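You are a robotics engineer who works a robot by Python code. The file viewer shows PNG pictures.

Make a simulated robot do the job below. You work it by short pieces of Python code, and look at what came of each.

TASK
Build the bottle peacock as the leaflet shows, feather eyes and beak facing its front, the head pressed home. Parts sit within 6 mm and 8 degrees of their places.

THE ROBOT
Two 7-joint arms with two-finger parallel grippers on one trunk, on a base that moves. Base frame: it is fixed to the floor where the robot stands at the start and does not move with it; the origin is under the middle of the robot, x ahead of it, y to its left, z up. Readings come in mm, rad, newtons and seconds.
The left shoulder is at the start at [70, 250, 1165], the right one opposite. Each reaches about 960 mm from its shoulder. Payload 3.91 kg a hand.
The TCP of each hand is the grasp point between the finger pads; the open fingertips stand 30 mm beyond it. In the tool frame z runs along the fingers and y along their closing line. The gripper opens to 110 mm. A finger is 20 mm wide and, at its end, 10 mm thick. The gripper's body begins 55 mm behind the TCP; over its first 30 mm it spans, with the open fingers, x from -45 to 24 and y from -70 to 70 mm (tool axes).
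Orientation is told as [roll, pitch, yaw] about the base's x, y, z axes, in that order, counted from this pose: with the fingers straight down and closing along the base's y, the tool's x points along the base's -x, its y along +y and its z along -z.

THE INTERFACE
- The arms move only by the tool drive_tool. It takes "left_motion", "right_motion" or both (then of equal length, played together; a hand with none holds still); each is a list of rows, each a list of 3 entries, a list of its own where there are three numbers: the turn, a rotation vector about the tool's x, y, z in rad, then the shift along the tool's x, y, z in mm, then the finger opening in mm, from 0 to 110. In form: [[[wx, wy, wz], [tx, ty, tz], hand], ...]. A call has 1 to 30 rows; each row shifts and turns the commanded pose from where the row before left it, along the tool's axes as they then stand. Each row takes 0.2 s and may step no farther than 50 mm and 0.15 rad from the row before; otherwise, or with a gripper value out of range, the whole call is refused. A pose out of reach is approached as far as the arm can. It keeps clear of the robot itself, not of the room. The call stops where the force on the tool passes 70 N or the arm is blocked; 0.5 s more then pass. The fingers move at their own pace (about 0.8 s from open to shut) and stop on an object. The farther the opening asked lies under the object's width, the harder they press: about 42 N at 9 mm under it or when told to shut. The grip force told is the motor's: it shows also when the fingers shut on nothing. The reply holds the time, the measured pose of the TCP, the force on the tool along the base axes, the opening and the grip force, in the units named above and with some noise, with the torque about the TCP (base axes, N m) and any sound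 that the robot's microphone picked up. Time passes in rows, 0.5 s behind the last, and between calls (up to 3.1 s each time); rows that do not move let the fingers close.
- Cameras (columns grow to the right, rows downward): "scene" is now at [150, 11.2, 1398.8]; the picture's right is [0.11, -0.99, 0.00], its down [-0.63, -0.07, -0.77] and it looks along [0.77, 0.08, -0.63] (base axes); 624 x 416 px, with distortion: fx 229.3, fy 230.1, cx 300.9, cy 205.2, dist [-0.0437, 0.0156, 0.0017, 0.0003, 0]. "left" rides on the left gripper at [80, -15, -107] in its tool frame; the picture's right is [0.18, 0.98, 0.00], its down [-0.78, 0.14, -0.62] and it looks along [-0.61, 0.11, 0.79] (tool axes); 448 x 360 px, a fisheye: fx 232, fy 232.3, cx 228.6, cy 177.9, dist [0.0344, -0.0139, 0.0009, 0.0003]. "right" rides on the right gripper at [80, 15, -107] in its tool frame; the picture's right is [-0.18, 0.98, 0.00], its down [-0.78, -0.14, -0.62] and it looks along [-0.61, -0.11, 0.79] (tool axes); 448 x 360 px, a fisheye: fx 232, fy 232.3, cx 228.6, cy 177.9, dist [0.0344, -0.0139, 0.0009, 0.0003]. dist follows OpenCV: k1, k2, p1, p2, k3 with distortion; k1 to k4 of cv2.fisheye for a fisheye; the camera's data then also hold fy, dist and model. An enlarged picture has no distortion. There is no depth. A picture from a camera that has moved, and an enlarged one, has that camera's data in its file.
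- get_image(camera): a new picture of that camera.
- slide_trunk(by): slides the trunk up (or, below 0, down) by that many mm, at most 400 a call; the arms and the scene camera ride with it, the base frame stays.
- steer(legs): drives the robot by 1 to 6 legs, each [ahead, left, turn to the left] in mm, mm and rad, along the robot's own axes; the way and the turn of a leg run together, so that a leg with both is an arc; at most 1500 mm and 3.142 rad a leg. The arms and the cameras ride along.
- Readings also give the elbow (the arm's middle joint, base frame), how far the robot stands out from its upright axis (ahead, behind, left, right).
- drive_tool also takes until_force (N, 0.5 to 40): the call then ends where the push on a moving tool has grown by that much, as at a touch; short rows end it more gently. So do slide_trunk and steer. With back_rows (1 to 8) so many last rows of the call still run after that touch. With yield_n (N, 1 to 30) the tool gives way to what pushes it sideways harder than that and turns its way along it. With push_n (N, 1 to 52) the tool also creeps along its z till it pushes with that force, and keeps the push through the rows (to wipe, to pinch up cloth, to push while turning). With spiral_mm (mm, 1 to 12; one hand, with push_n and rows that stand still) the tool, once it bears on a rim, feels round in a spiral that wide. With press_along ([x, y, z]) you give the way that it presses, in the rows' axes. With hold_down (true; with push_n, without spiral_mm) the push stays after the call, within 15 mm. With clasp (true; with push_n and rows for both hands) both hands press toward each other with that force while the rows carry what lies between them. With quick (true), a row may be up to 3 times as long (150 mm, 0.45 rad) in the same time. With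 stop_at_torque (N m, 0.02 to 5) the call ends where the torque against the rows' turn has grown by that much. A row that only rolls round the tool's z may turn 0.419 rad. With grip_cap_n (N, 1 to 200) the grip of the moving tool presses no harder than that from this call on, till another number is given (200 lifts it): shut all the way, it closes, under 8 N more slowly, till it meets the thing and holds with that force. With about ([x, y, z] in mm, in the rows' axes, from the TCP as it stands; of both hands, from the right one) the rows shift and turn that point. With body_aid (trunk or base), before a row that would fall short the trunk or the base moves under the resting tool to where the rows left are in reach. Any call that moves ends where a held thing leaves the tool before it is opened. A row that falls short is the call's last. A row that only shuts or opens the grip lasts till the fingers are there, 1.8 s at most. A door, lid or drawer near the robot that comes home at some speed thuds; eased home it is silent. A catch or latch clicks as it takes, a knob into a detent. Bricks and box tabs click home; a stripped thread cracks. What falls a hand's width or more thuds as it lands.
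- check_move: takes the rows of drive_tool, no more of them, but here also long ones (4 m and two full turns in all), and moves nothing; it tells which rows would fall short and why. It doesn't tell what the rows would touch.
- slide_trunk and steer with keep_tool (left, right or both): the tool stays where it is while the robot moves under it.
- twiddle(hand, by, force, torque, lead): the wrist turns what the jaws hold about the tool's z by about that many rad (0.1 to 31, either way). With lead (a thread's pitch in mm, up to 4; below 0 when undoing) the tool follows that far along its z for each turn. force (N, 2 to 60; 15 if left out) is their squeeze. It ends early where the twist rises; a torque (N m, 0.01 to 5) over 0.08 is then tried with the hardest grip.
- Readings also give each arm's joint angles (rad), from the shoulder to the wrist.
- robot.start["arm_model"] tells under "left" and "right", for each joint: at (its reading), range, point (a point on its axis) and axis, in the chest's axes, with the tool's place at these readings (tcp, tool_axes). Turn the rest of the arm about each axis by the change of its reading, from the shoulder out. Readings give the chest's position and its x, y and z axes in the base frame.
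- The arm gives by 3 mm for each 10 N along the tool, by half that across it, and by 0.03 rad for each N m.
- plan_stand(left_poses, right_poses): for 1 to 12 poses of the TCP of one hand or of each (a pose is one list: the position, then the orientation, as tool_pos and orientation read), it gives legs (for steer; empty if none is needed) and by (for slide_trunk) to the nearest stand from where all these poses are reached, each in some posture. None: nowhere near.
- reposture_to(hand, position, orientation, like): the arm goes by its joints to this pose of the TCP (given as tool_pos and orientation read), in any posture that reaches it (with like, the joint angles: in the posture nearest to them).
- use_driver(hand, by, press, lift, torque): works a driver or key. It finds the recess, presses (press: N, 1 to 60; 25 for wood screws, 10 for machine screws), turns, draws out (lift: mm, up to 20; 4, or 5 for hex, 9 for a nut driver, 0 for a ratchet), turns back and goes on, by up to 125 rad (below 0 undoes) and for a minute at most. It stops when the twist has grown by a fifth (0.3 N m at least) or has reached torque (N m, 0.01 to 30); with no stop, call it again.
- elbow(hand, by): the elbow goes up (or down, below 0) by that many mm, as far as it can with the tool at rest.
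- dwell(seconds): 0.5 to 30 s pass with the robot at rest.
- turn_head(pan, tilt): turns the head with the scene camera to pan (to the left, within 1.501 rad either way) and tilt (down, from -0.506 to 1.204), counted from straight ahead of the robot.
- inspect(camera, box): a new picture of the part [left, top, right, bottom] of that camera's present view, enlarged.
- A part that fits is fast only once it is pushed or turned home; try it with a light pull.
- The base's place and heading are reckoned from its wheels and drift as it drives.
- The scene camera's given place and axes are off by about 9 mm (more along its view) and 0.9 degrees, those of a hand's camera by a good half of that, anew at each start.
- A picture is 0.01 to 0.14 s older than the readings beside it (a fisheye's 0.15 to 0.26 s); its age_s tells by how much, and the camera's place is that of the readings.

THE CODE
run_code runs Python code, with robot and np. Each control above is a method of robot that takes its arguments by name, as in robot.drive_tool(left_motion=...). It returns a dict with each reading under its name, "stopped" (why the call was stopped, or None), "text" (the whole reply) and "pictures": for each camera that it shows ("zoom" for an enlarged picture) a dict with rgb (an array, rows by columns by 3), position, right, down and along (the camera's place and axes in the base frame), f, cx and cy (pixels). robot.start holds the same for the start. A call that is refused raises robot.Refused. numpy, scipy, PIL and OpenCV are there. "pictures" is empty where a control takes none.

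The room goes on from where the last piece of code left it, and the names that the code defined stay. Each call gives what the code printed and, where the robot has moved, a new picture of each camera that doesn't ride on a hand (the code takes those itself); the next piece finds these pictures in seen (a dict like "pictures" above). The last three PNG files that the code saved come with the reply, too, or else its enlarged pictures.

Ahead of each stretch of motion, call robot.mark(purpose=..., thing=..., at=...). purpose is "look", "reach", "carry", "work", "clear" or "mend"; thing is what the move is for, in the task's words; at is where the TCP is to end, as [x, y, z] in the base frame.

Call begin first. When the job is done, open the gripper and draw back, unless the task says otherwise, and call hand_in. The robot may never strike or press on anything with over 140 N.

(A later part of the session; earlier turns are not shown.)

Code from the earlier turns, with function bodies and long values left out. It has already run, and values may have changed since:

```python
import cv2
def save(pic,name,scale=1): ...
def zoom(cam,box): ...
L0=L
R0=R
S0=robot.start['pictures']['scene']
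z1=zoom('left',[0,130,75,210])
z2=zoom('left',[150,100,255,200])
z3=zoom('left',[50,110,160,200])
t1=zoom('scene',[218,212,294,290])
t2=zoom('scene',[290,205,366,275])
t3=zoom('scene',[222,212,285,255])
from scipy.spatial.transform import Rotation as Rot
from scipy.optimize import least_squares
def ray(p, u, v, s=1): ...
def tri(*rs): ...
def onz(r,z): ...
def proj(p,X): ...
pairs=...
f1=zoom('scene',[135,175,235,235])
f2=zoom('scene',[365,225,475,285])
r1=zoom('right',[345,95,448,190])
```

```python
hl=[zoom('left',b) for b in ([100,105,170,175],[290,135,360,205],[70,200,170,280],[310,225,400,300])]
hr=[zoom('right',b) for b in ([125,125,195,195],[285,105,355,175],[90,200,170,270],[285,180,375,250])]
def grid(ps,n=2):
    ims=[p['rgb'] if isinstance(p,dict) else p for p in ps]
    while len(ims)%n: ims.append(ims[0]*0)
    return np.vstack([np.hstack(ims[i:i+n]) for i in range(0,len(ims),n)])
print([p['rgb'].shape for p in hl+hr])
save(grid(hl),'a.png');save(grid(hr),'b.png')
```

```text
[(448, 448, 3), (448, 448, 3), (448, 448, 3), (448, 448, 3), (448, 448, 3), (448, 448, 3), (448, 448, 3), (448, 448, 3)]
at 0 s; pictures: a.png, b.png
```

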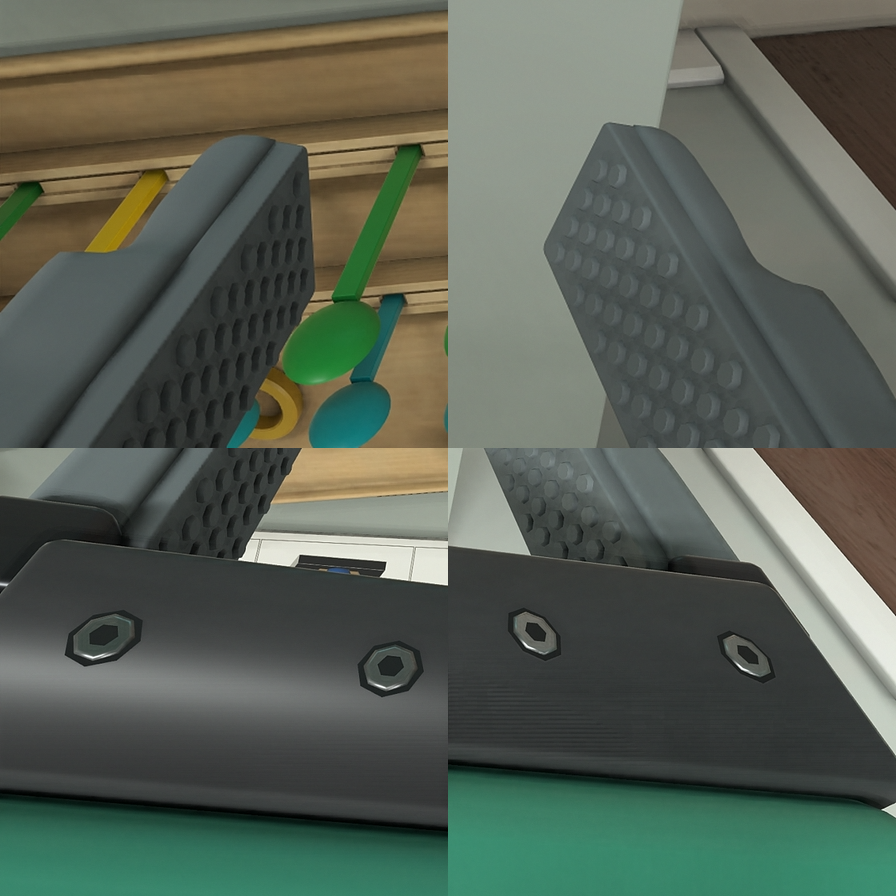

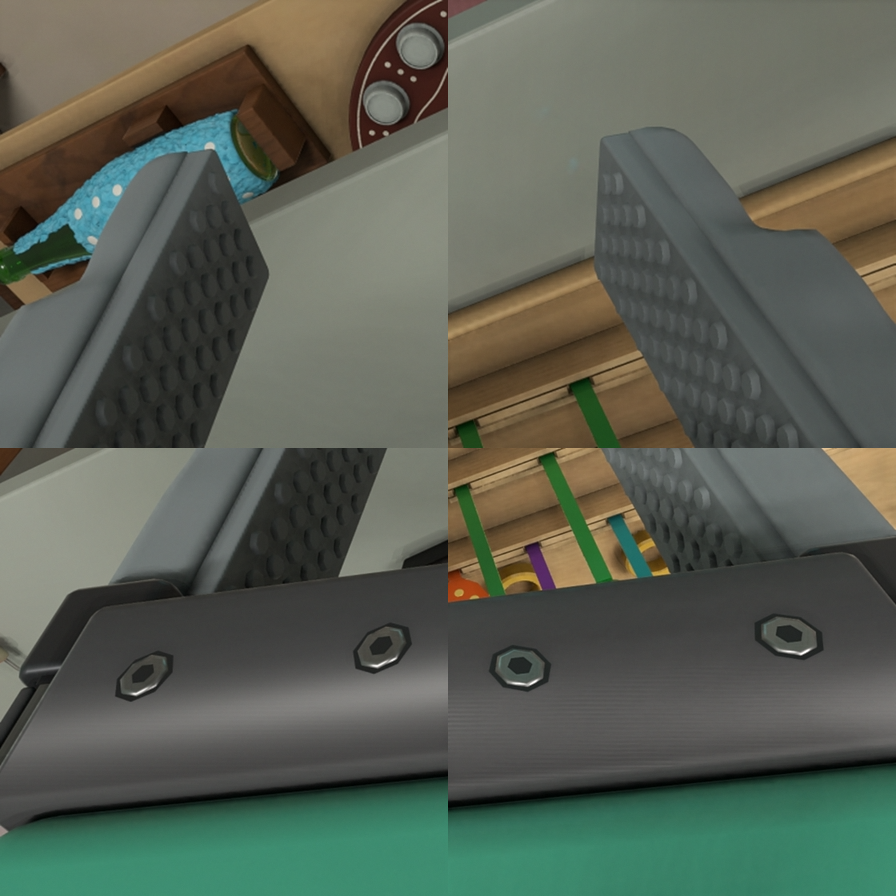

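```python
RZ0=np.diag([-1.,1,-1])
def Rof(o): return Rot.from_euler('xyz',o).as_matrix()@RZ0
def ori(R): return Rot.from_matrix(R@RZ0.T).as_euler('xyz')
def pose(r,h): return np.array(r[h+'_tool_pos'],float),Rof(r[h+'_orientation'])
DEL={'scene':np.zeros(6),'left':np.zeros(6),'right':np.zeros(6)}
def camR(p):
    M=np.stack([p['right'],p['down'],p['along']],1); U,_,V=np.linalg.svd(M); return U@V
def fix(p,cam,D=None):
    d=(D or DEL)[cam]; M=camR(p); q=dict(p)
    q['position']=p['position']+M@d[3:]
    M=M@Rot.from_rotvec(d[:3]).as_matrix()
    q['right'],q['down'],q['along']=M.T
    return q
OBS=[]  # (cam,pic,u,v,scale,name,pose or None,sigma px)
def ob(cam,p,s,pts,tp=None,sig=1.2):
    q={k:v for k,v in p.items() if k!='rgb'}
    for n,(u,v) in pts.items(): OBS.append((cam,q,(u+.5)/s-.5,(v+.5)/s-.5,n,tp,sig))
PL=pose(robot.start,'left');PR=pose(robot.start,'right')
ob('left',hl[0],1,{'T+-':(305,147),'T--':(314,292)},PL,2);ob('left',hl[1],1,{'T++':(161,123),'T-+':(95,250)},PL,2)
ob('left',hl[2],1,{'S-1':(104,188),'S-2':(390,220)},PL,3);ob('left',hl[3],1,{'S+2':(87,185),'S+1':(299,207)},PL,3)
ob('right',hr[0],1,{'T+-':(213,150),'T--':(269,274)},PR,2);ob('right',hr[1],1,{'T++':(152,137),'T-+':(147,272)},PR,2)
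ob('right',hr[2],1,{'S-1':(145,227),'S-2':(382,200)},PR,3);ob('right',hr[3],1,{'S+2':(73,219),'S+1':(341,188)},PR,3)
ob('scene',f1,2,{'T++':(323,582),'T-+':(392,502),'T+-':(1004,625),'S+2':(191,131),'S-2':(556,149),'S-1':(708,156)},PL)
ob('scene',f2,2,{'T++':(175,590),'T+-':(1001,655),'T--':(943,540),'S+1':(450,207),'S+2':(638,218)},PR)
for k,v in pairs.items():
    (p,u,w),(q,u2,w2)=v
    ob('scene',p,2,{'a_'+k:(u,w)});ob('left',q,2,{'a_'+k:(u2,w2)})
ob('right',r1,2,{'a_Y1slot':(390,420),'a_G2slot':(259,465),'a_G3slot':(137,512),'a_Y1neck':(577,545),'a_G2neck':(414,598),'a_wingslot':(444,513),'a_speck2':(525,736)})
ob('scene',t3,2,{'a_speck2':(363,195)})
ob('scene',f2,2,{'a_baseFLbot':(303,356),'a_baseFLtop':(309,321),'a_dotFL':(296,274)});ob('left',z1,2,{'a_baseFLbot':(524,244),'a_baseFLtop':(488,265),'a_dotFL':(510,308)})
ob('scene',t2,2,{'a_speck1':(1064,413)});ob('left',z1,2,{'a_speck1':(796,366)})
G0=np.array([10,0,30,24,52,27,-65.]) # tip half width, inner offset, tip z, screw x,y1,y2,z
def toolpt(n,g,w=110):
    if n[0]=='T':
        if '@' in n: w=float(n.split('@')[1])
        return np.array([g[0]*(1 if n[1]=='+' else -1),(w/2+g[1])*(1 if n[2]=='+' else -1),g[2]])
    return np.array([g[3],(1 if n[1]=='+' else -1)*g[3+int(n[2])],g[6]])
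def BA(extra=None,verbose=True):
    global DEL,GEO,PTS
    names=sorted({o[4] for o in OBS if o[5] is None})
    init={n:tri(*[ray(fix(o[1],o[0]),o[2],o[3]) for o in OBS if o[4]==n])[0] for n in names}
    cams=['scene','left','right']
    x0=np.concatenate([DEL[c] for c in cams]+[G0]+[init[n] for n in names])
    loc=[]
    for cam,p,u,v,n,tp,sig in OBS:
        M=camR(p); o,d=ray(p,u,v); dl=np.linalg.solve(np.stack([p['right'],p['down'],p['along']],1),d); loc.append((M,o,dl/dl[2],p['f']/sig))
    def un(x): return {c:x[6*i:6*i+6] for i,c in enumerate(cams)},x[18:25],{n:x[25+3*i:28+3*i] for i,n in enumerate(names)}
    def res(x):
        D,g,P=un(x); RD={c:Rot.from_rotvec(D[c][:3]).as_matrix() for c in cams}; r=[]
        for (cam,p,u,v,n,tp,sig),(M,o,dl,w) in zip(OBS,loc):
            X=P[n] if tp is None else tp[0]+tp[1]@toolpt(n,g)
            c=RD[cam].T@(M.T@(X-o)-D[cam][3:]); r+=list((c[:2]/c[2]-dl[:2])*w)
        r+=list(D['scene']/[.01,.01,.01,5,5,7])+list(D['left']/[.006,.006,.006,3,3,4])+list(D['right']/[.006,.006,.006,3,3,4])
        r+=list((g-G0)/[1,.7,1,2,10,10,10])
        if extra: r+=list(extra(P))
        return np.array(r)
    s=least_squares(res,x0,loss='soft_l1',x_scale='jac')
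    DEL,GEO,PTS=un(s.x)
    r=s.fun[:2*len(OBS)].reshape(-1,2)
    if verbose:
        for c in cams: print(c,np.degrees(DEL[c][:3]),DEL[c][3:])
        print('geo',GEO,'rms',np.sqrt((r**2).mean()))
        print([(o[0],o[4],e.round(1).tolist()) for o,e in zip(OBS,r) if np.abs(e).max()>2])
    return s
def ex0(P): 
    z=[P['a_'+k][2] for k in ('Y1slot','G2slot','G3slot','G6slot','G7slot','wingslot')]
    return list((np.array(z)-np.mean(z))/1.)+[(P['a_speck1'][2]-P['a_speck2'][2])/1,(P['a_speck1'][2]-P['a_baseFLbot'][2])/1,(P['a_speck1'][2]-P['a_baseBLbot'][2])/1]
s=BA(ex0)
for k,v in PTS.items(): print(k,v)
```

```text
scene [ 0.26 -0.25  0.87] [ -6.47 -15.54  10.14]
left [-0.04 -0.19 -0.21] [-1.26 -1.48 11.01]
right [-0.02 -0.27  0.19] [-3.98  3.61 -6.38]
geo [  9.73   0.91  30.11  22.82  46.01  25.3  -63.94] rms 5.1552369346850435
[('right', 'a_speck2', [-63.8, -1.8])]
a_G2neck [604.64 208.36 903.82]
a_G2slot [594.82 206.26 806.24]
a_G3slot [609.41 156.42 806.29]
a_G6slot [652.5    6.28 806.62]
a_G7neck [677.49 -41.24 904.1 ]
a_G7slot [666.88 -43.13 806.6 ]
a_Y1neck [589.65 258.35 904.33]
a_Y1slot [580.32 255.73 806.81]
a_baseBLbot [ 845.06 -181.59  781.74]
a_baseBLtop [ 841.47 -180.18  802.32]
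a_baseFLbot [ 713.02 -233.08  781.39]
a_baseFLtop [ 711.49 -230.45  800.1 ]
a_beak [789.49 206.51 829.75]
a_crestback [748.22 272.24 835.55]
a_crestfront [729.92 267.08 835.36]
a_dotFL [ 730.   -230.01  800.94]
a_headhole [760.15 198.01 843.69]
a_speck1 [ 753.58 -144.89  781.5 ]
a_speck2 [804.44 340.34 781.87]
a_trayFR [ 647.22 -113.51  793.94]
a_traycornerBL [768.67 375.32 794.18]
a_wingslot [635.62 299.16 806.32]
at 0 s; pictures: none, as the robot has not moved
```

```python
OBS=[o for o in OBS if not(o[0]=='right' and o[4]=='a_speck2')]
s=BA(ex0)
AM=robot.start['arm_model']
def fk(h,q):
    m=AM[h]; R=np.eye(3); t=np.zeros(3); pts=[];axs=[]
    for i in range(7):
        a=np.array(m['axis'][i]);a=a/np.linalg.norm(a);p=np.array(m['point'][i])
        pts.append(R@p+t);axs.append(R@a)
        Ri=Rot.from_rotvec(a*(q[i]-m['at'][i])).as_matrix()
        t=t+R@(p-Ri@p);R=R@Ri
    return R@np.array(m['tcp'])+t,R@np.array(m['tool_axes']).T,np.array(pts),np.array(axs)
def ik(h,p,R,q0,it=60,center=0.15):
    rg=np.array(AM[h]['range']);q=np.array(q0,float);mid=rg.mean(1);hw=(rg[:,1]-rg[:,0])/2
    for k in range(it):
        P,Rr,pts,ax=fk(h,q)
        e=np.concatenate([(p-P)/300,Rot.from_matrix(R@Rr.T).as_rotvec()])
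        J=np.vstack([np.cross(ax,P-pts).T/300,ax.T])
        Ji=J.T@np.linalg.inv(J@J.T+1e-3*np.eye(6))
        g=-((q-mid)/hw)**5/hw*center*(k<it-8)
        dq=Ji@e+(np.eye(7)-Ji@J)@g
        dq*=min(1,0.3/(np.abs(dq).max()+1e-9)); q=np.clip(q+dq,rg[:,0],rg[:,1])
    P,Rr,pts,ax=fk(h,q)
    err=np.linalg.norm(p-P)+300*np.linalg.norm(Rot.from_matrix(R@Rr.T).as_rotvec())
    return q,err,np.minimum(q-rg[:,0],rg[:,1]-q).min(),pts[3]
EZ=np.array([0,0,1.])
def frame(deg):
    a=np.radians(deg);return np.array([np.cos(a),np.sin(a),0]),np.array([-np.sin(a),np.cos(a),0])
def Rxz(x,z):
    z=np.array(z,float);z/=np.linalg.norm(z);x=np.array(x,float);x=x-z*(x@z);x/=np.linalg.norm(x);return np.stack([x,np.cross(z,x),z],1)
nT,uT=frame(16.2);nP,uP=frame(21.3)
def test(h,bx,by,hd,tz,side):
    Rb=Rot.from_euler('z',hd,degrees=True).as_matrix();o=np.array([bx+9,by,1165+tz])
    out=[]
    q=AM[h]['at']
    for nm,p in (('Y1',[590,258,950]),('G7',[677,-41,950]),('wL',[636,299,880])):
        qq,e,m,el=ik(h,Rb.T@(np.array(p)-o),Rb.T@Rxz(side*uT,-EZ),np.r_[q[:6],q[6]+0])
        out.append(f'{nm}:{e:.0f}/{m:.2f}/q7={qq[6]:.1f}')
    for a in (-52,-25,0,25,52):
        ax=np.cos(np.radians(a))*EZ+np.sin(np.radians(a))*uP
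        best=None
        for d7 in (-1.5,0,1.5,3):
            q0=np.array(q);q0[6]=np.clip(q0[6]+d7*(1 if h=='right' else -1),-3,3)
            r=ik(h,Rb.T@(np.array([858,-280,840])+ax*215-o),Rb.T@Rxz(-side*uP,-ax),q0)
            if best is None or r[1]-r[2]<best[1]-best[2]: best=r
        out.append(f'{a}:{best[1]:.0f}/{best[2]:.2f}/q7={best[0][6]:.1f}')
    print(h,bx,by,hd,tz,side,' '.join(out))
for st in ((0,0,0,0),(150,-100,16,0),(200,-200,18,0),(150,-100,16,120),(200,-250,18,120)):
    for h in ('right','left'):
        for side in (1,-1): test(h,*st,side)
S=fix(S0,'scene')
for uv in ((146,337),(604,255),(358,168),(190,192)): print(onz(ray(S,*uv),781))
```

```text
Traceback (most recent call last):
  File "code9", line 2, in <module>
    s=BA(ex0)
  File "code8", line 41, in BA
    init={n:tri(*[ray(fix(o[1],o[0]),o[2],o[3]) for o in OBS if o[4]==n])[0] for n in names}
            ~~~^^^^^^^^^^^^^^^^^^^^^^^^^^^^^^^^^^^^^^^^^^^^^^^^^^^^^^^^^^
  File "code5", line 19, in tri
    X=np.linalg.solve(A,b)
numpy.linalg.LinAlgError: Singular matrix
at 0 s; pictures: none, as the robot has not moved
```

```python
OBS=[o for o in OBS if o[4]!='a_speck2']
def ex0(P): 
    z=[P['a_'+k][2] for k in ('Y1slot','G2slot','G3slot','G6slot','G7slot','wingslot')]
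    return list((np.array(z)-np.mean(z))/1.)+[(P['a_speck1'][2]-P['a_baseFLbot'][2])/1,(P['a_speck1'][2]-P['a_baseBLbot'][2])/1]
s=BA(ex0); print(PTS['a_speck1'],PTS['a_Y1slot'],PTS['a_G7slot'])
AM=robot.start['arm_model']
def fk(h,q):
    m=AM[h]; R=np.eye(3); t=np.zeros(3); pts=[];axs=[]
    for i in range(7):
        a=np.array(m['axis'][i]);a=a/np.linalg.norm(a);p=np.array(m['point'][i])
        pts.append(R@p+t);axs.append(R@a)
        Ri=cv2.Rodrigues(a*(q[i]-m['at'][i]))[0]
        t=t+R@(p-Ri@p);R=R@Ri
    return R@np.array(m['tcp'])+t,R@np.array(m['tool_axes']).T,np.array(pts),np.array(axs)
def rv(R): return Rot.from_matrix(R).as_rotvec()
def ik(h,p,R,q0,it=50,center=0.15):
    rg=np.array(AM[h]['range']);q=np.array(q0,float);mid=rg.mean(1);hw=(rg[:,1]-rg[:,0])/2
    for k in range(it):
        P,Rr,pts,ax=fk(h,q)
        e=np.concatenate([(p-P)/300,rv(R@Rr.T)])
        J=np.vstack([np.cross(ax,P-pts).T/300,ax.T])
        Ji=J.T@np.linalg.inv(J@J.T+1e-3*np.eye(6))
        g=-((q-mid)/hw)**5/hw*center*(k<it-8)
        dq=Ji@e+(np.eye(7)-Ji@J)@g
        dq*=min(1,0.3/(np.abs(dq).max()+1e-9)); q=np.clip(q+dq,rg[:,0],rg[:,1])
    P,Rr,pts,ax=fk(h,q)
    err=np.linalg.norm(p-P)+300*np.linalg.norm(rv(R@Rr.T))
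    return q,err,np.minimum(q-rg[:,0],rg[:,1]-q).min(),pts[3]
EZ=np.array([0,0,1.])
def frame(deg):
    a=np.radians(deg);return np.array([np.cos(a),np.sin(a),0]),np.array([-np.sin(a),np.cos(a),0])
def Rxz(x,z):
    z=np.array(z,float);z/=np.linalg.norm(z);x=np.array(x,float);x=x-z*(x@z);x/=np.linalg.norm(x);return np.stack([x,np.cross(z,x),z],1)
nT,uT=frame(16.2);nP,uP=frame(21.3)
def bik(h,p,R):
    best=None
    for d7 in (-1.5,0,1.5,3):
        q0=np.array(AM[h]['at']);q0[6]=np.clip(q0[6]+d7*(1 if h=='right' else -1),-3,3)
        r=ik(h,p,R,q0)
        if best is None or r[1]-r[2]<best[1]-best[2]: best=r
    return best
def test(h,bx,by,hd,tz,side):
    Rb=Rot.from_euler('z',hd,degrees=True).as_matrix();o=np.array([bx+9,by,1165+tz])
    out=[]
    for nm,p in (('Y1',[590,258,950]),('G7',[677,-41,950]),('wL',[636,299,880])):
        qq,e,m,el=bik(h,Rb.T@(np.array(p)-o),Rb.T@Rxz(side*uT,-EZ))
        out.append(f'{nm}:{e:.0f}/{m:.2f}/{qq[6]:.1f}')
    for a in (-52,-25,0,25,52):
        ax=np.cos(np.radians(a))*EZ+np.sin(np.radians(a))*uP
        best=bik(h,Rb.T@(np.array([858,-280,840])+ax*215-o),Rb.T@Rxz(-side*uP,-ax))
        out.append(f'{a}:{best[1]:.0f}/{best[2]:.2f}/{best[0][6]:.1f}')
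    print(h,bx,by,hd,tz,side,' '.join(out))
for st in ((0,0,0,0),(150,-100,16,0),(200,-200,18,0),(150,-100,16,120),(200,-250,18,120)):
    for h in ('right','left'):
        for side in (1,-1): test(h,*st,side)
S=fix(S0,'scene')
for uv in ((146,337),(604,255),(358,168),(190,192)): print(onz(ray(S,*uv),781))
```

```text
scene [ 0.24 -0.24  0.87] [ -6.56 -15.65  10.13]
left [-0.04 -0.16 -0.21] [-1.31 -1.47 11.  ]
right [-0.07 -0.24  0.17] [-4.05  3.5  -6.44]
geo [  9.74   0.92  30.11  22.83  46.03  25.31 -63.95] rms 0.32598776463183987
[]
[ 754.42 -145.35  780.34] [580.29 255.84 806.79] [666.93 -43.13 806.41]
right 0 0 0 0 1 Y1:0/0.01/-0.7 G7:0/0.47/-0.8 wL:147/0.00/-0.8 -52:220/0.00/1.0 -25:106/0.00/1.1 0:19/0.00/1.2 25:0/0.34/1.7 52:0/0.26/2.0
right 0 0 0 0 -1 Y1:0/0.01/2.5 G7:0/0.46/2.3 wL:167/0.00/2.3 -52:219/0.00/-2.2 -25:106/0.00/-2.1 0:18/0.03/-1.9 25:0/0.37/-1.4 52:0/0.30/-1.1
left 0 0 0 0 1 Y1:0/0.43/-0.4 G7:0/0.44/-0.2 wL:0/0.50/-0.6 -52:633/0.00/2.4 -25:466/0.00/2.5 0:288/0.00/2.6 25:61/0.12/2.6 52:0/0.45/2.5
left 0 0 0 0 -1 Y1:0/0.23/2.8 G7:0/0.10/2.9 wL:0/0.42/2.6 -52:635/0.00/-0.8 -25:467/0.00/-0.6 0:288/0.00/-0.6 25:60/0.12/-0.6 52:0/0.48/-0.6
right 150 -100 16 0 1 Y1:0/0.17/-0.1 G7:0/0.48/-0.2 wL:0/0.04/-0.3 -52:0/0.22/1.3 -25:0/0.37/1.7 0:0/0.31/2.1 25:0/0.24/2.4 52:0/0.17/2.7
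right 150 -100 16 0 -1 Y1:6/0.00/3.0 G7:0/0.08/2.9 wL:0/0.04/2.8 -52:0/0.22/-1.8 -25:0/0.37/-1.4 0:0/0.31/-1.0 25:0/0.25/-0.7 52:0/0.19/-0.5
left 150 -100 16 0 1 Y1:0/0.43/-0.5 G7:0/0.49/-0.1 wL:0/0.50/-0.6 -52:699/0.00/2.9 -25:559/0.05/2.9 0:431/0.00/2.4 25:0/0.16/2.8 52:0/0.25/2.8
left 150 -100 16 0 -1 Y1:0/0.32/2.7 G7:18/0.00/3.0 wL:0/0.48/2.5 -52:759/0.00/-0.2 -25:584/0.03/-0.3 0:430/0.00/-0.7 25:0/0.17/-0.3 52:0/0.56/-0.4
right 200 -200 18 0 1 Y1:96/0.00/-0.2 G7:0/0.51/-0.0 wL:184/0.00/-0.3 -52:0/0.45/1.6 -25:0/0.44/2.0 0:0/0.34/2.4 25:0/0.27/2.6 52:0/0.18/2.8
right 200 -200 18 0 -1 Y1:96/0.00/3.0 G7:30/0.00/3.0 wL:298/0.00/2.7 -52:0/0.49/-1.6 -25:0/0.47/-1.1 0:0/0.34/-0.8 25:0/0.28/-0.5 52:0/0.17/-0.4
left 200 -200 18 0 1 Y1:0/0.42/-0.7 G7:0/0.49/-0.1 wL:0/0.51/-0.8 -52:650/0.00/2.8 -25:383/0.00/2.8 0:85/0.00/2.7 25:0/0.08/2.9 52:0/0.30/2.7
left 200 -200 18 0 -1 Y1:0/0.42/2.4 G7:9/0.00/3.0 wL:0/0.50/2.3 -52:651/0.00/-0.3 -25:406/0.00/-0.4 0:84/0.00/-0.4 25:0/0.43/-0.2 52:0/0.78/-0.4
right 150 -100 16 120 1 Y1:0/0.16/-0.2 G7:0/0.55/-0.2 wL:32/0.00/-0.5 -52:0/0.26/1.1 -25:0/0.53/1.6 0:0/0.44/2.1 25:0/0.28/2.5 52:0/0.14/2.7
right 150 -100 16 120 -1 Y1:0/0.03/3.0 G7:0/0.14/2.9 wL:32/0.00/2.7 -52:0/0.26/-2.1 -25:0/0.53/-1.5 0:0/0.44/-1.0 25:0/0.32/-0.7 52:0/0.21/-0.4
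left 150 -100 16 120 1 Y1:0/0.54/-0.5 G7:0/0.52/-0.1 wL:0/0.65/-0.7 -52:767/0.00/2.9 -25:599/0.08/2.9 0:411/0.00/2.3 25:0/0.16/2.8 52:0/0.43/2.6
left 150 -100 16 120 -1 Y1:0/0.37/2.6 G7:0/0.02/3.0 wL:0/0.56/2.4 -52:719/0.00/-0.2 -25:562/0.07/-0.3 0:411/0.00/-0.8 25:0/0.17/-0.3 52:0/0.54/-0.5
right 200 -250 18 120 1 Y1:213/0.00/-0.3 G7:0/0.57/-0.1 wL:487/0.00/-0.7 -52:0/0.60/1.5 -25:0/0.61/2.0 0:0/0.45/2.4 25:0/0.29/2.7 52:0/0.11/2.8
right 200 -250 18 120 -1 Y1:328/0.00/2.8 G7:4/0.00/3.0 wL:487/0.00/2.4 -52:0/0.64/-1.7 -25:0/0.65/-1.1 0:0/0.45/-0.7 25:0/0.33/-0.4 52:0/0.14/-0.4
left 200 -250 18 120 1 Y1:0/0.59/-0.8 G7:0/0.54/-0.2 wL:0/0.70/-1.0 -52:589/0.00/2.8 -25:365/0.00/2.7 0:0/0.07/2.8 25:0/0.19/2.8 52:0/0.57/2.4
left 200 -250 18 120 -1 Y1:0/0.59/2.3 G7:0/0.13/2.9 wL:0/0.68/2.1 -52:590/0.00/-0.3 -25:358/0.00/-0.5 0:0/0.07/-0.4 25:0/0.53/-0.3 52:0/0.85/-0.7
[360.62 452.86 781.  ]
[ 757.36 -948.3   781.  ]
[1274.99 -165.75  781.  ]
[986.74 645.1  781.  ]
at 0 s; pictures: none, as the robot has not moved
```

```python
Rf=fix(R0,'right')
for z in (0,100,200,300): print(z,[onz(ray(Rf,u,v),z) for u,v in ((206,1),(255,9),(300,1))])
save(np.hstack([L0['rgb'][:120],R0['rgb'][:120]]),'a.png',2)
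def test2(bx,by,hd,tz):
    h='right'
    Rb=Rot.from_euler('z',hd,degrees=True).as_matrix();o=np.array([bx,by,1165+tz])+Rb@[9,0,0]
    out=[]
    L=[('Y1',[590,258,1000],Rxz(uT,-EZ)),('G7',[677,-41,950],Rxz(uT,-EZ)),('wL',[636,299,870],Rxz(uT,-EZ)),('crest',[739,270,840],Rxz(uT,-EZ)),('head',[760,198,850],Rxz(nT,-EZ)),('top',[781,-310,1100],Rxz(-nP,-EZ))]
    for a in (-52,0,25,52):
        ax=np.cos(np.radians(a))*EZ+np.sin(np.radians(a))*uP
        L.append((a,np.array([858,-280,840])+ax*240,Rxz(-uP,-ax)))
    for nm,p,R in L:
        qq,e,m,el=bik(h,Rb.T@(np.array(p)-o),Rb.T@R)
        out.append(f'{nm}:{e:.0f}/{m:.2f}/{qq[3]:.1f}')
    print(bx,by,hd,tz,' '.join(out))
for st in ((150,-80,16,0),(150,-100,25,0),(150,-120,30,0),(150,-120,30,60),(160,-150,35,0),(130,-130,35,0),(130,-130,35,60)): test2(*st)
```

```text
0 [array([ 191.57, -212.61,    0.  ]), array([274.75,  12.66,   0.  ]), array([253.5 , 242.76,   0.  ])]
100 [array([ 201.96, -205.38,  100.  ]), array([278.43,   1.71, 100.  ]), array([258.9 , 213.23, 100.  ])]
200 [array([ 212.36, -198.16,  200.  ]), array([282.12,  -9.25, 200.  ]), array([264.3 , 183.71, 200.  ])]
300 [array([ 222.76, -190.93,  300.  ]), array([285.8, -20.2, 300. ]), array([269.7 , 154.18, 300.  ])]
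150 -80 16 0 Y1:0/0.23/1.3 G7:0/0.48/2.0 wL:0/0.11/1.0 crest:0/0.12/0.7 head:0/0.35/1.0 top:0/0.20/1.8 -52:0/0.10/0.5 0:0/0.28/1.6 25:0/0.23/1.7 52:0/0.18/1.6
150 -100 25 0 Y1:0/0.38/1.4 G7:0/0.45/2.0 wL:0/0.28/1.1 crest:0/0.33/0.9 head:0/0.54/1.1 top:0/0.13/1.9 -52:0/0.16/0.8 0:0/0.21/1.7 25:0/0.17/1.8 52:0/0.16/1.7
150 -120 30 0 Y1:0/0.45/1.4 G7:0/0.43/2.1 wL:0/0.35/1.1 crest:0/0.41/0.9 head:0/0.55/1.2 top:0/0.11/2.0 -52:0/0.22/0.9 0:0/0.18/1.7 25:0/0.13/1.9 52:0/0.15/1.8
150 -120 30 60 Y1:0/0.45/1.4 G7:0/0.46/2.1 wL:0/0.33/1.0 crest:0/0.38/0.8 head:0/0.60/1.1 top:0/0.25/2.0 -52:0/0.28/0.9 0:0/0.29/1.8 25:0/0.16/1.9 52:0/0.14/1.7
160 -150 35 0 Y1:0/0.47/1.4 G7:0/0.40/2.1 wL:0/0.39/1.1 crest:0/0.47/0.9 head:0/0.54/1.2 top:0/0.12/2.1 -52:0/0.34/1.1 0:0/0.16/1.8 25:0/0.10/1.9 52:0/0.12/1.8
130 -130 35 0 Y1:0/0.47/1.4 G7:0/0.43/2.1 wL:0/0.46/1.1 crest:0/0.52/0.9 head:0/0.54/1.2 top:0/0.11/2.0 -52:0/0.21/0.9 0:0/0.16/1.7 25:0/0.09/1.8 52:0/0.11/1.8
130 -130 35 60 Y1:0/0.50/1.4 G7:0/0.46/2.1 wL:0/0.44/1.1 crest:0/0.48/0.8 head:0/0.60/1.1 top:0/0.29/2.0 -52:0/0.28/0.8 0:0/0.29/1.7 25:0/0.13/1.9 52:0/0.11/1.7
at 0 s; pictures: a.png
```

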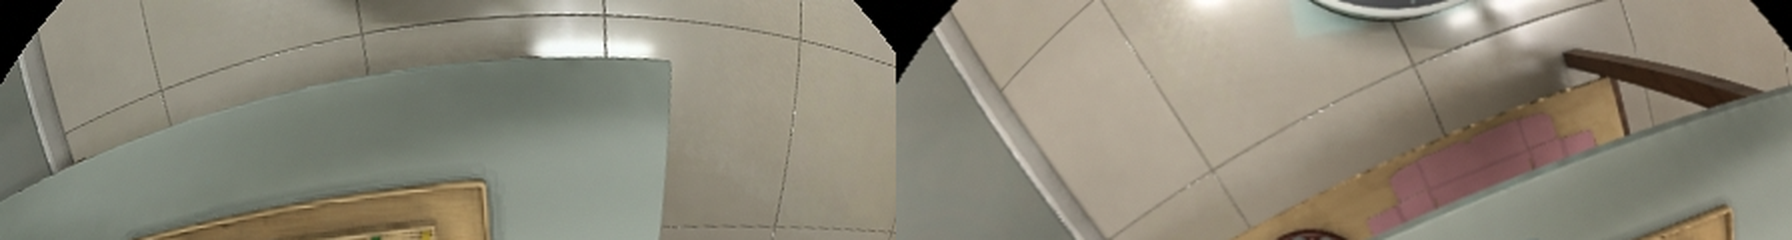

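```python
robot.mark(purpose='reach',thing='tray and peacock base (stand at the table)',at=[566,-34,1185])
r=robot.steer(legs=[[119,-157,0.527]]);print(r['text'])
r=robot.slide_trunk(by=60)
robot.mark(purpose='look',thing='tray and peacock base',at=r['right_tool_pos'])
r=robot.turn_head(pan=-0.40,tilt=0.80);print(r['text']); last=r
```

```text
time: 2.3
left_tool_pos: [420.5, 354.9, 1143.5]
left_orientation: [-0.004, 0.002, 0.534]
left_ft_force: [-0.7, -0.4, -1.0]
left_torque: [0.02, 0.04, 0.0]
left_width: 110.0
left_grip_force: 0.0
left_joint angles: [1.562, 0.96, -1.061, 2.063, 1.82, -2.011, 1.157]
left_elbow: [135.1, 529.8, 1174.6]
right_tool_pos: [568.7, -27.2, 1125.3]
right_orientation: [-0.003, 0.002, 0.534]
right_ft_force: [0.3, -0.1, 0.5]
right_torque: [-0.02, -0.01, 0.02]
right_width: 110.1
right_grip_force: 0.0
right_joint angles: [1.539, 0.634, -1.054, 2.22, -1.274, 1.979, -1.499]
right_elbow: [739.5, -321.1, 1163.6]
trunk travel left (down, up): [-600.0, 340.0]
robot x, y, heading: [151.7, -117.7, 0.538]
stands out: [523.0, 290.0, 650.0, 554.0]
chest position: [155.9, -114.8, 1165.5]
chest axes: [[0.8603, 0.5098, -0.0039], [-0.5098, 0.8603, -0.0003], [0.0032, 0.0023, 1.0]]
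head pan, tilt: [0.11, 0.681]
time: 5.0
left_tool_pos: [419.3, 355.3, 1204.0]
left_orientation: [-0.004, 0.002, 0.534]
left_ft_force: [0.3, 0.0, -0.5]
left_torque: [0.03, -0.01, 0.0]
left_width: 110.0
left_grip_force: 0.1
left_joint angles: [1.571, 0.96, -1.068, 2.061, 1.822, -2.009, 1.157]
left_elbow: [134.4, 528.7, 1233.5]
right_tool_pos: [567.5, -28.1, 1184.8]
right_orientation: [-0.003, 0.001, 0.534]
right_ft_force: [0.5, -0.3, 0.2]
right_torque: [-0.04, -0.03, 0.01]
right_width: 110.1
right_grip_force: 0.1
right_joint angles: [1.541, 0.634, -1.054, 2.22, -1.272, 1.979, -1.499]
right_elbow: [742.1, -316.4, 1225.5]
trunk travel left (down, up): [-660.0, 280.0]
robot x, y, heading: [151.6, -117.7, 0.538]
stands out: [523.0, 290.0, 650.0, 554.0]
chest position: [155.8, -116.3, 1224.4]
chest axes: [[0.8604, 0.5096, -0.0036], [-0.5096, 0.8604, -0.0005], [0.0028, 0.0023, 1.0]]
head pan, tilt: [-0.4, 0.801]
at 5 s; pictures: scene
```

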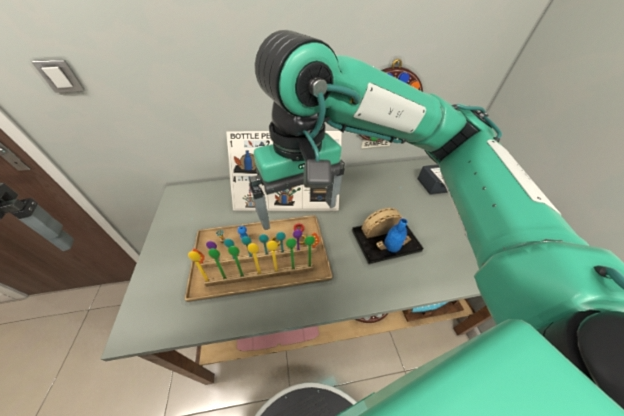

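```python
S1=seen['scene']
s1=zoom('scene',[345,202,435,266]); s2=zoom('scene',[183,220,270,302]); s3=zoom('scene',[255,212,340,290])
L1=robot.get_image(camera='left')['pictures']['left']; R1=robot.get_image(camera='right')['pictures']['right']
save(s1,'a.png',2);save(np.hstack([L1['rgb'],R1['rgb']]),'b.png',1.6);save(np.vstack([s2['rgb'],s3['rgb']]),'c.png',2)
```

```text
at 5 s; pictures: a.png, b.png, c.png
```

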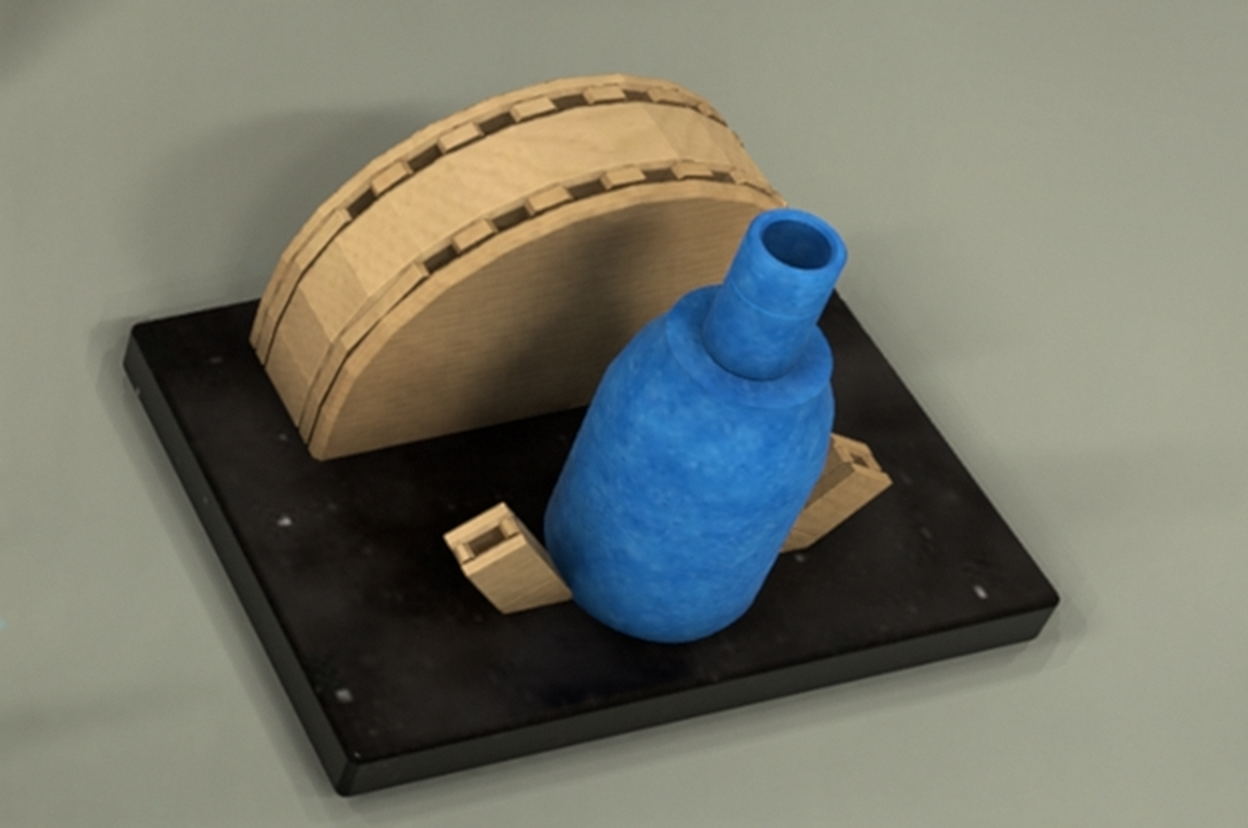

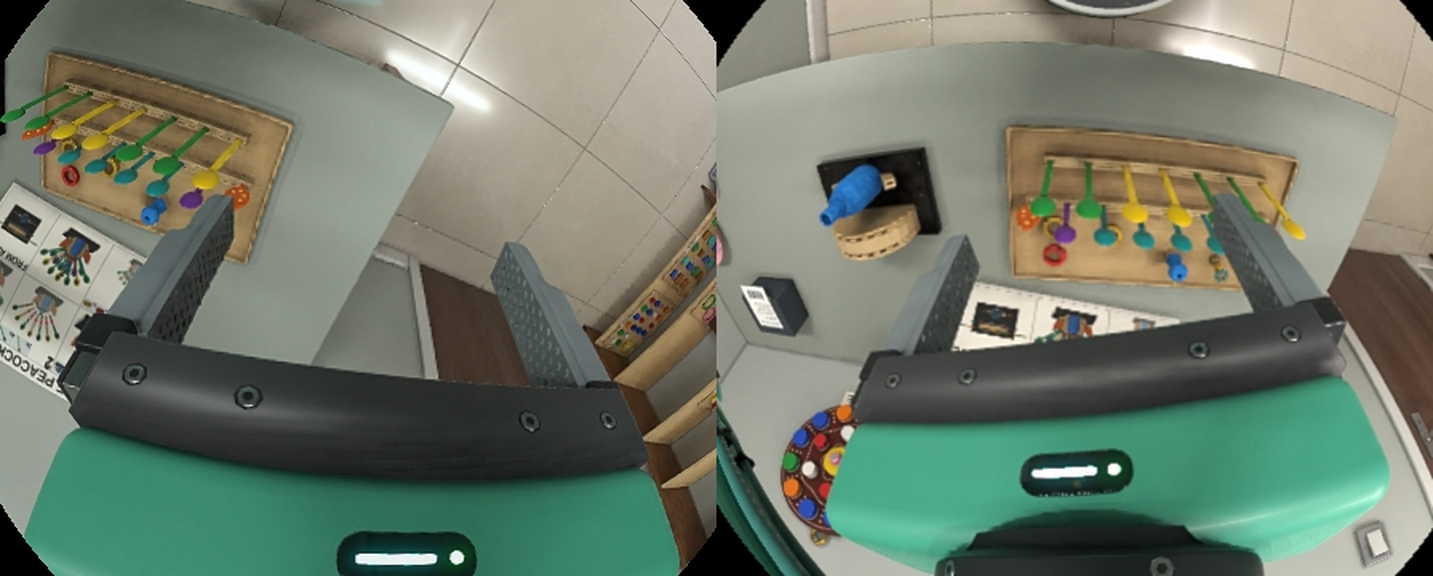

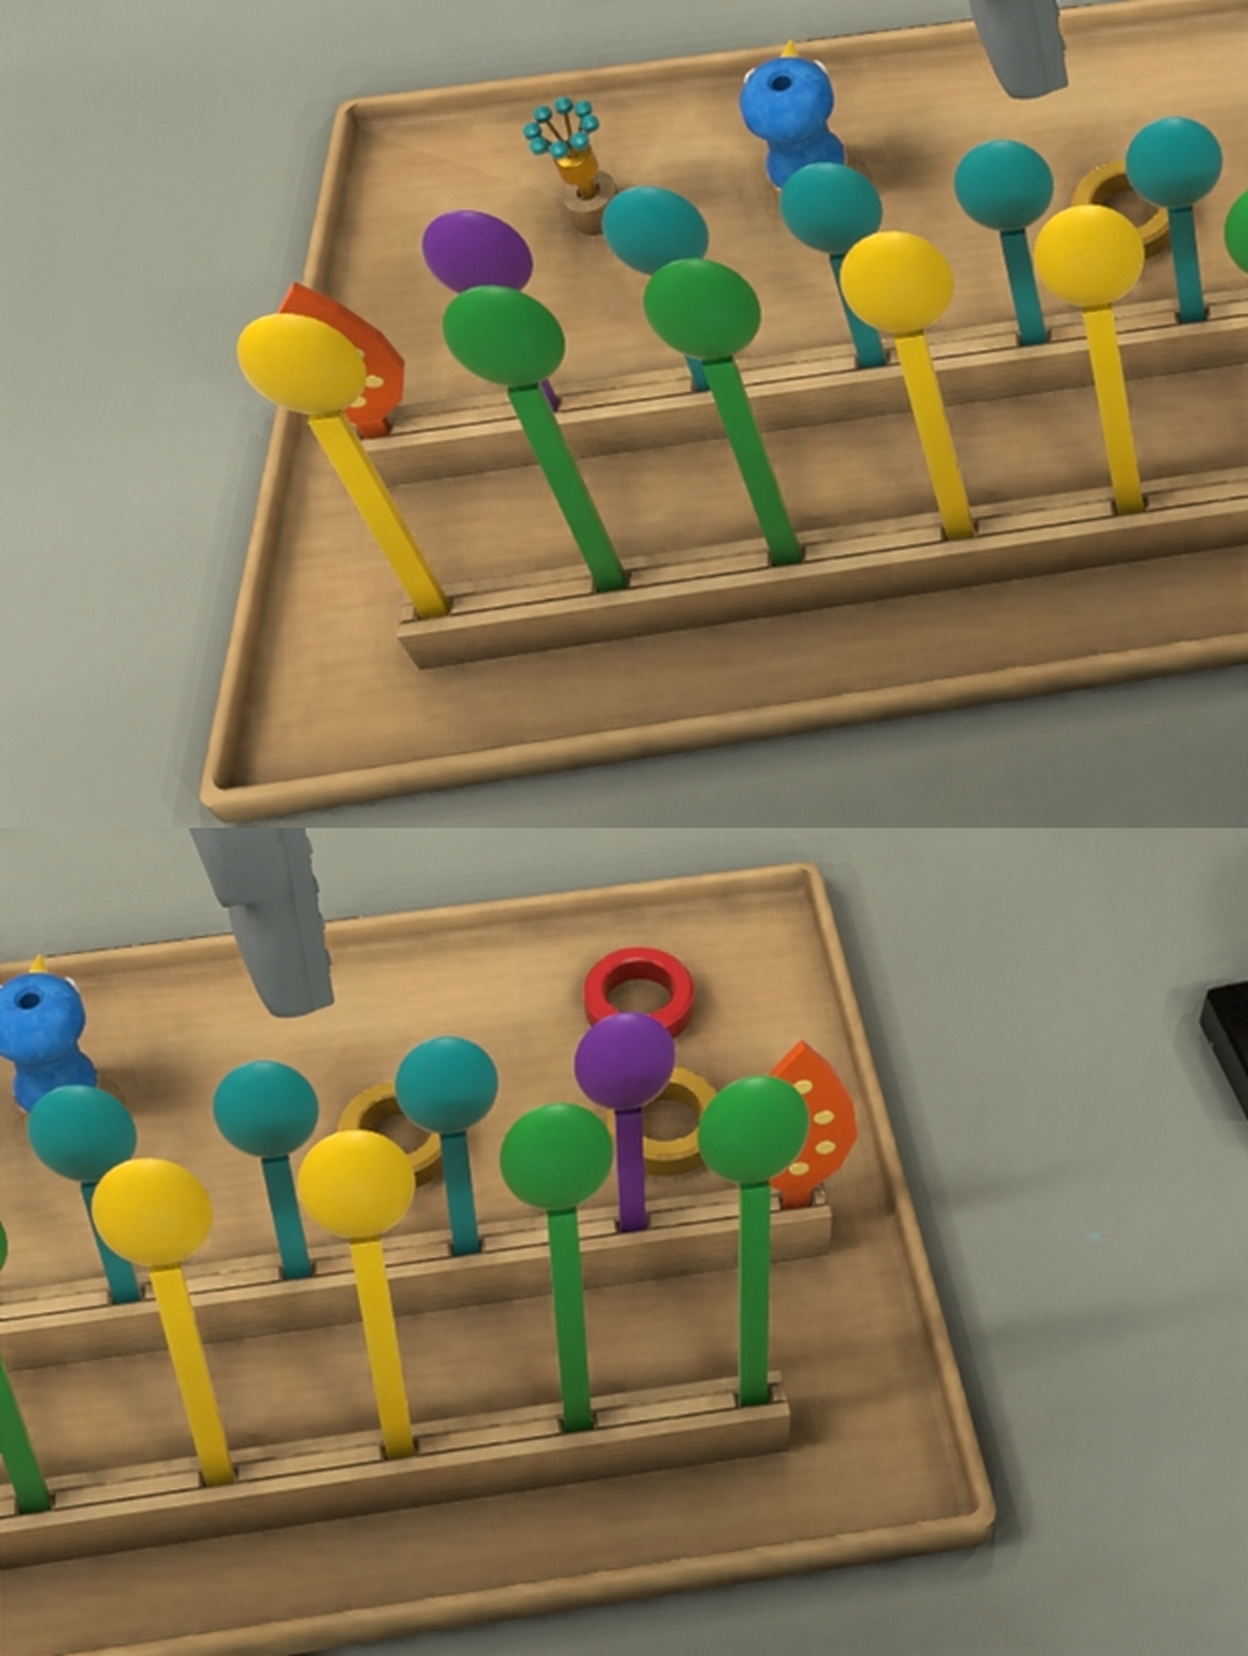

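```python
q1=zoom('right',[58,85,148,170]); q2=zoom('right',[175,72,270,175]); q3=zoom('right',[260,85,372,185])
save(q1,'a.png',2.5);save(q2,'b.png',2.5);save(q3,'c.png',2.5)
l1=zoom('left',[85,60,190,170]); l2=zoom('left',[0,28,105,135]); g1=zoom('scene',[245,160,350,235])
```

```text
at 5 s; pictures: a.png, b.png, c.png
```

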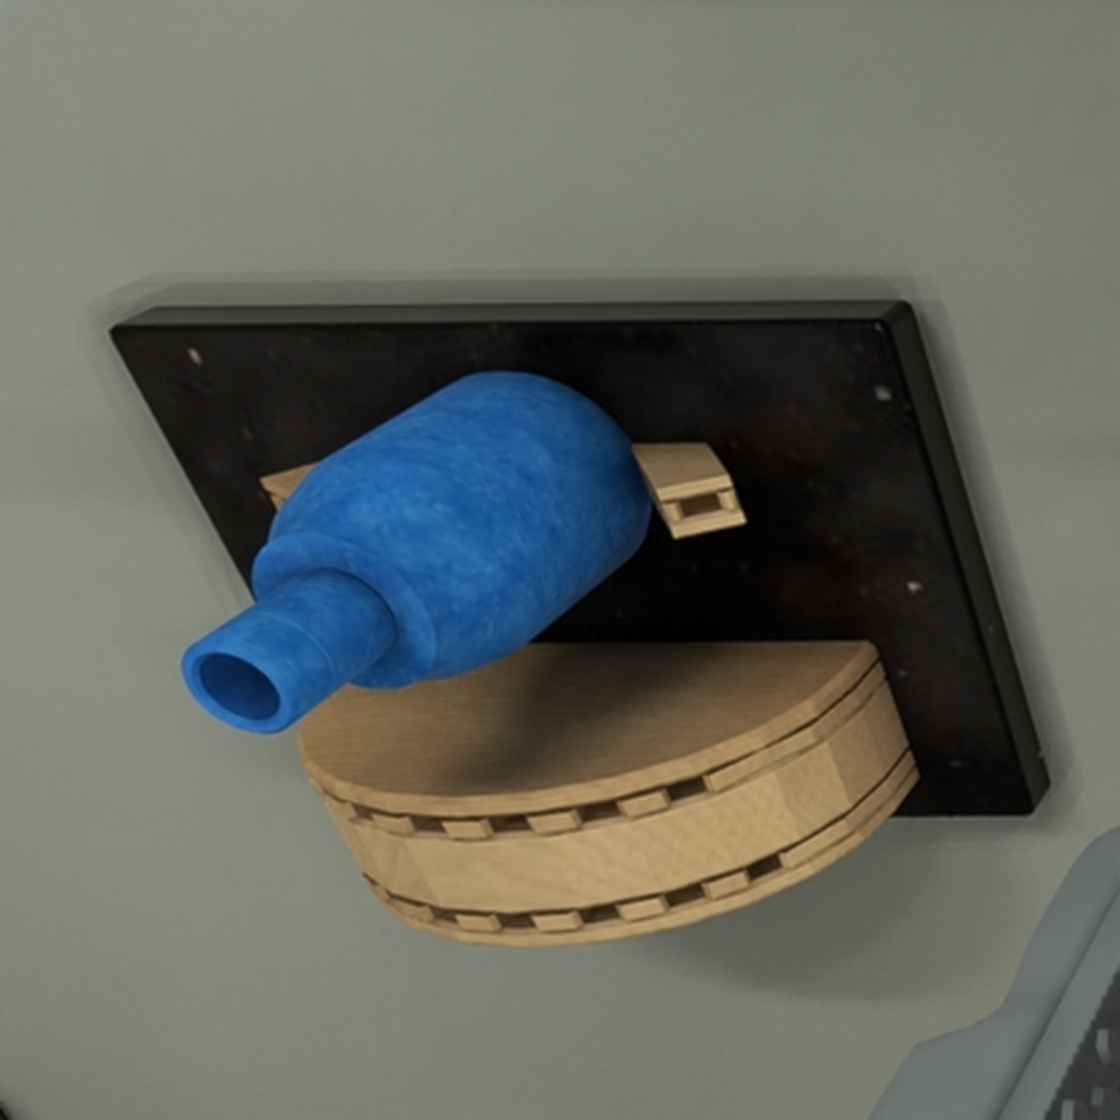

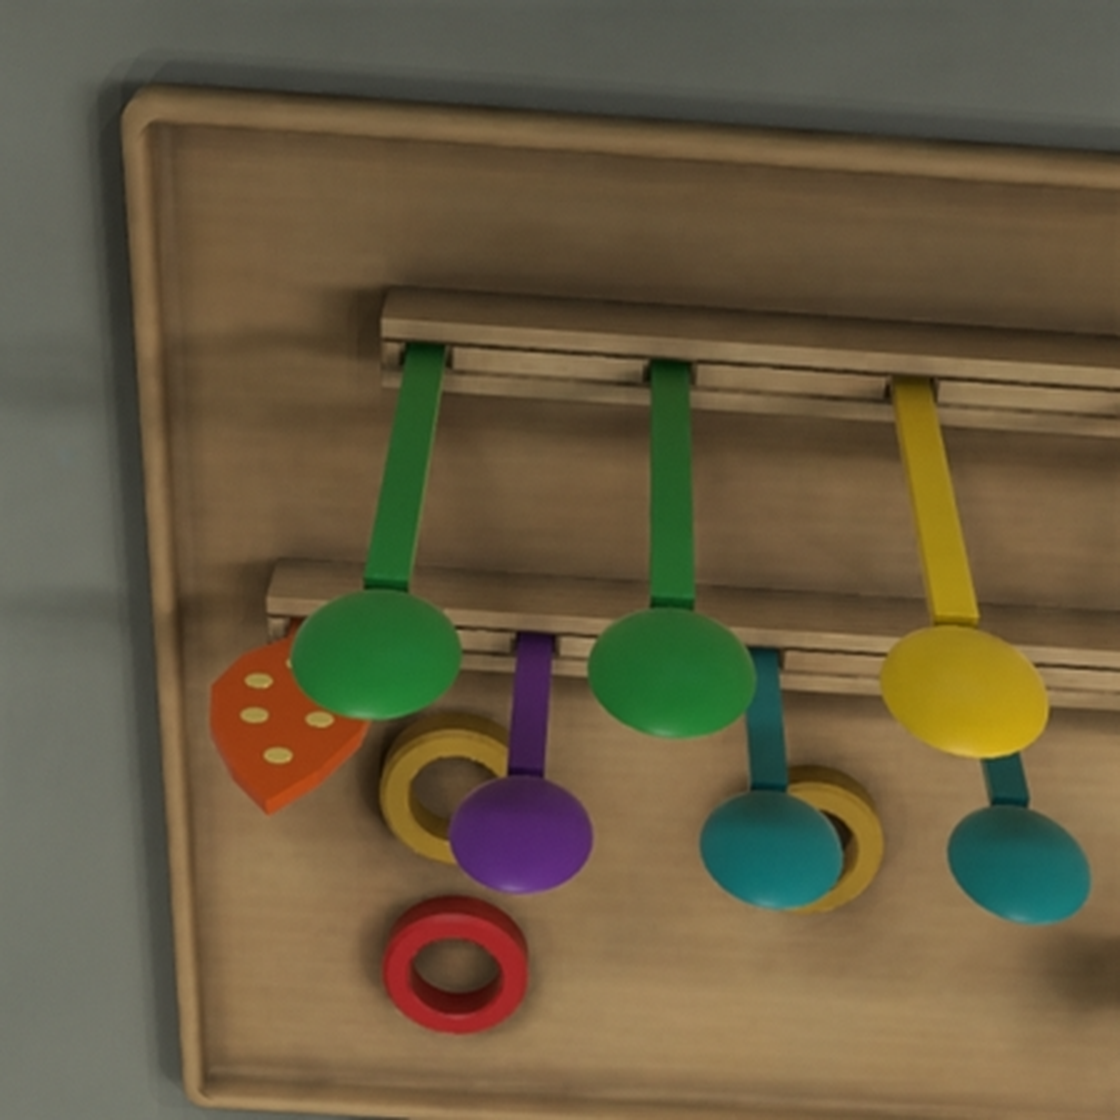

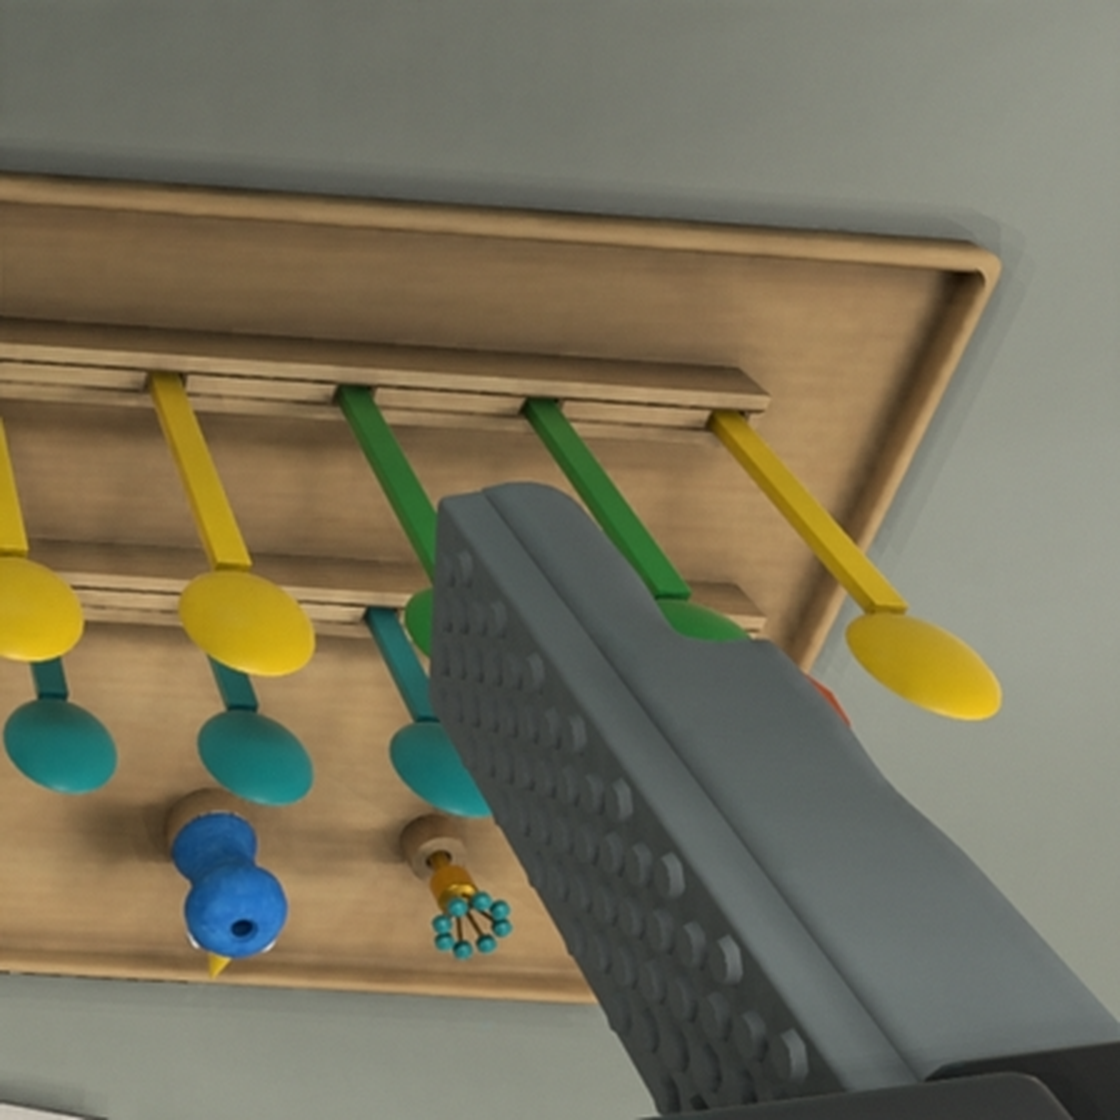

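```python
save(l1,'a.png',2.5);save(l2,'b.png',2.5);save(g1,'c.png',2)
```

```text
at 5 s; pictures: a.png, b.png, c.png
```

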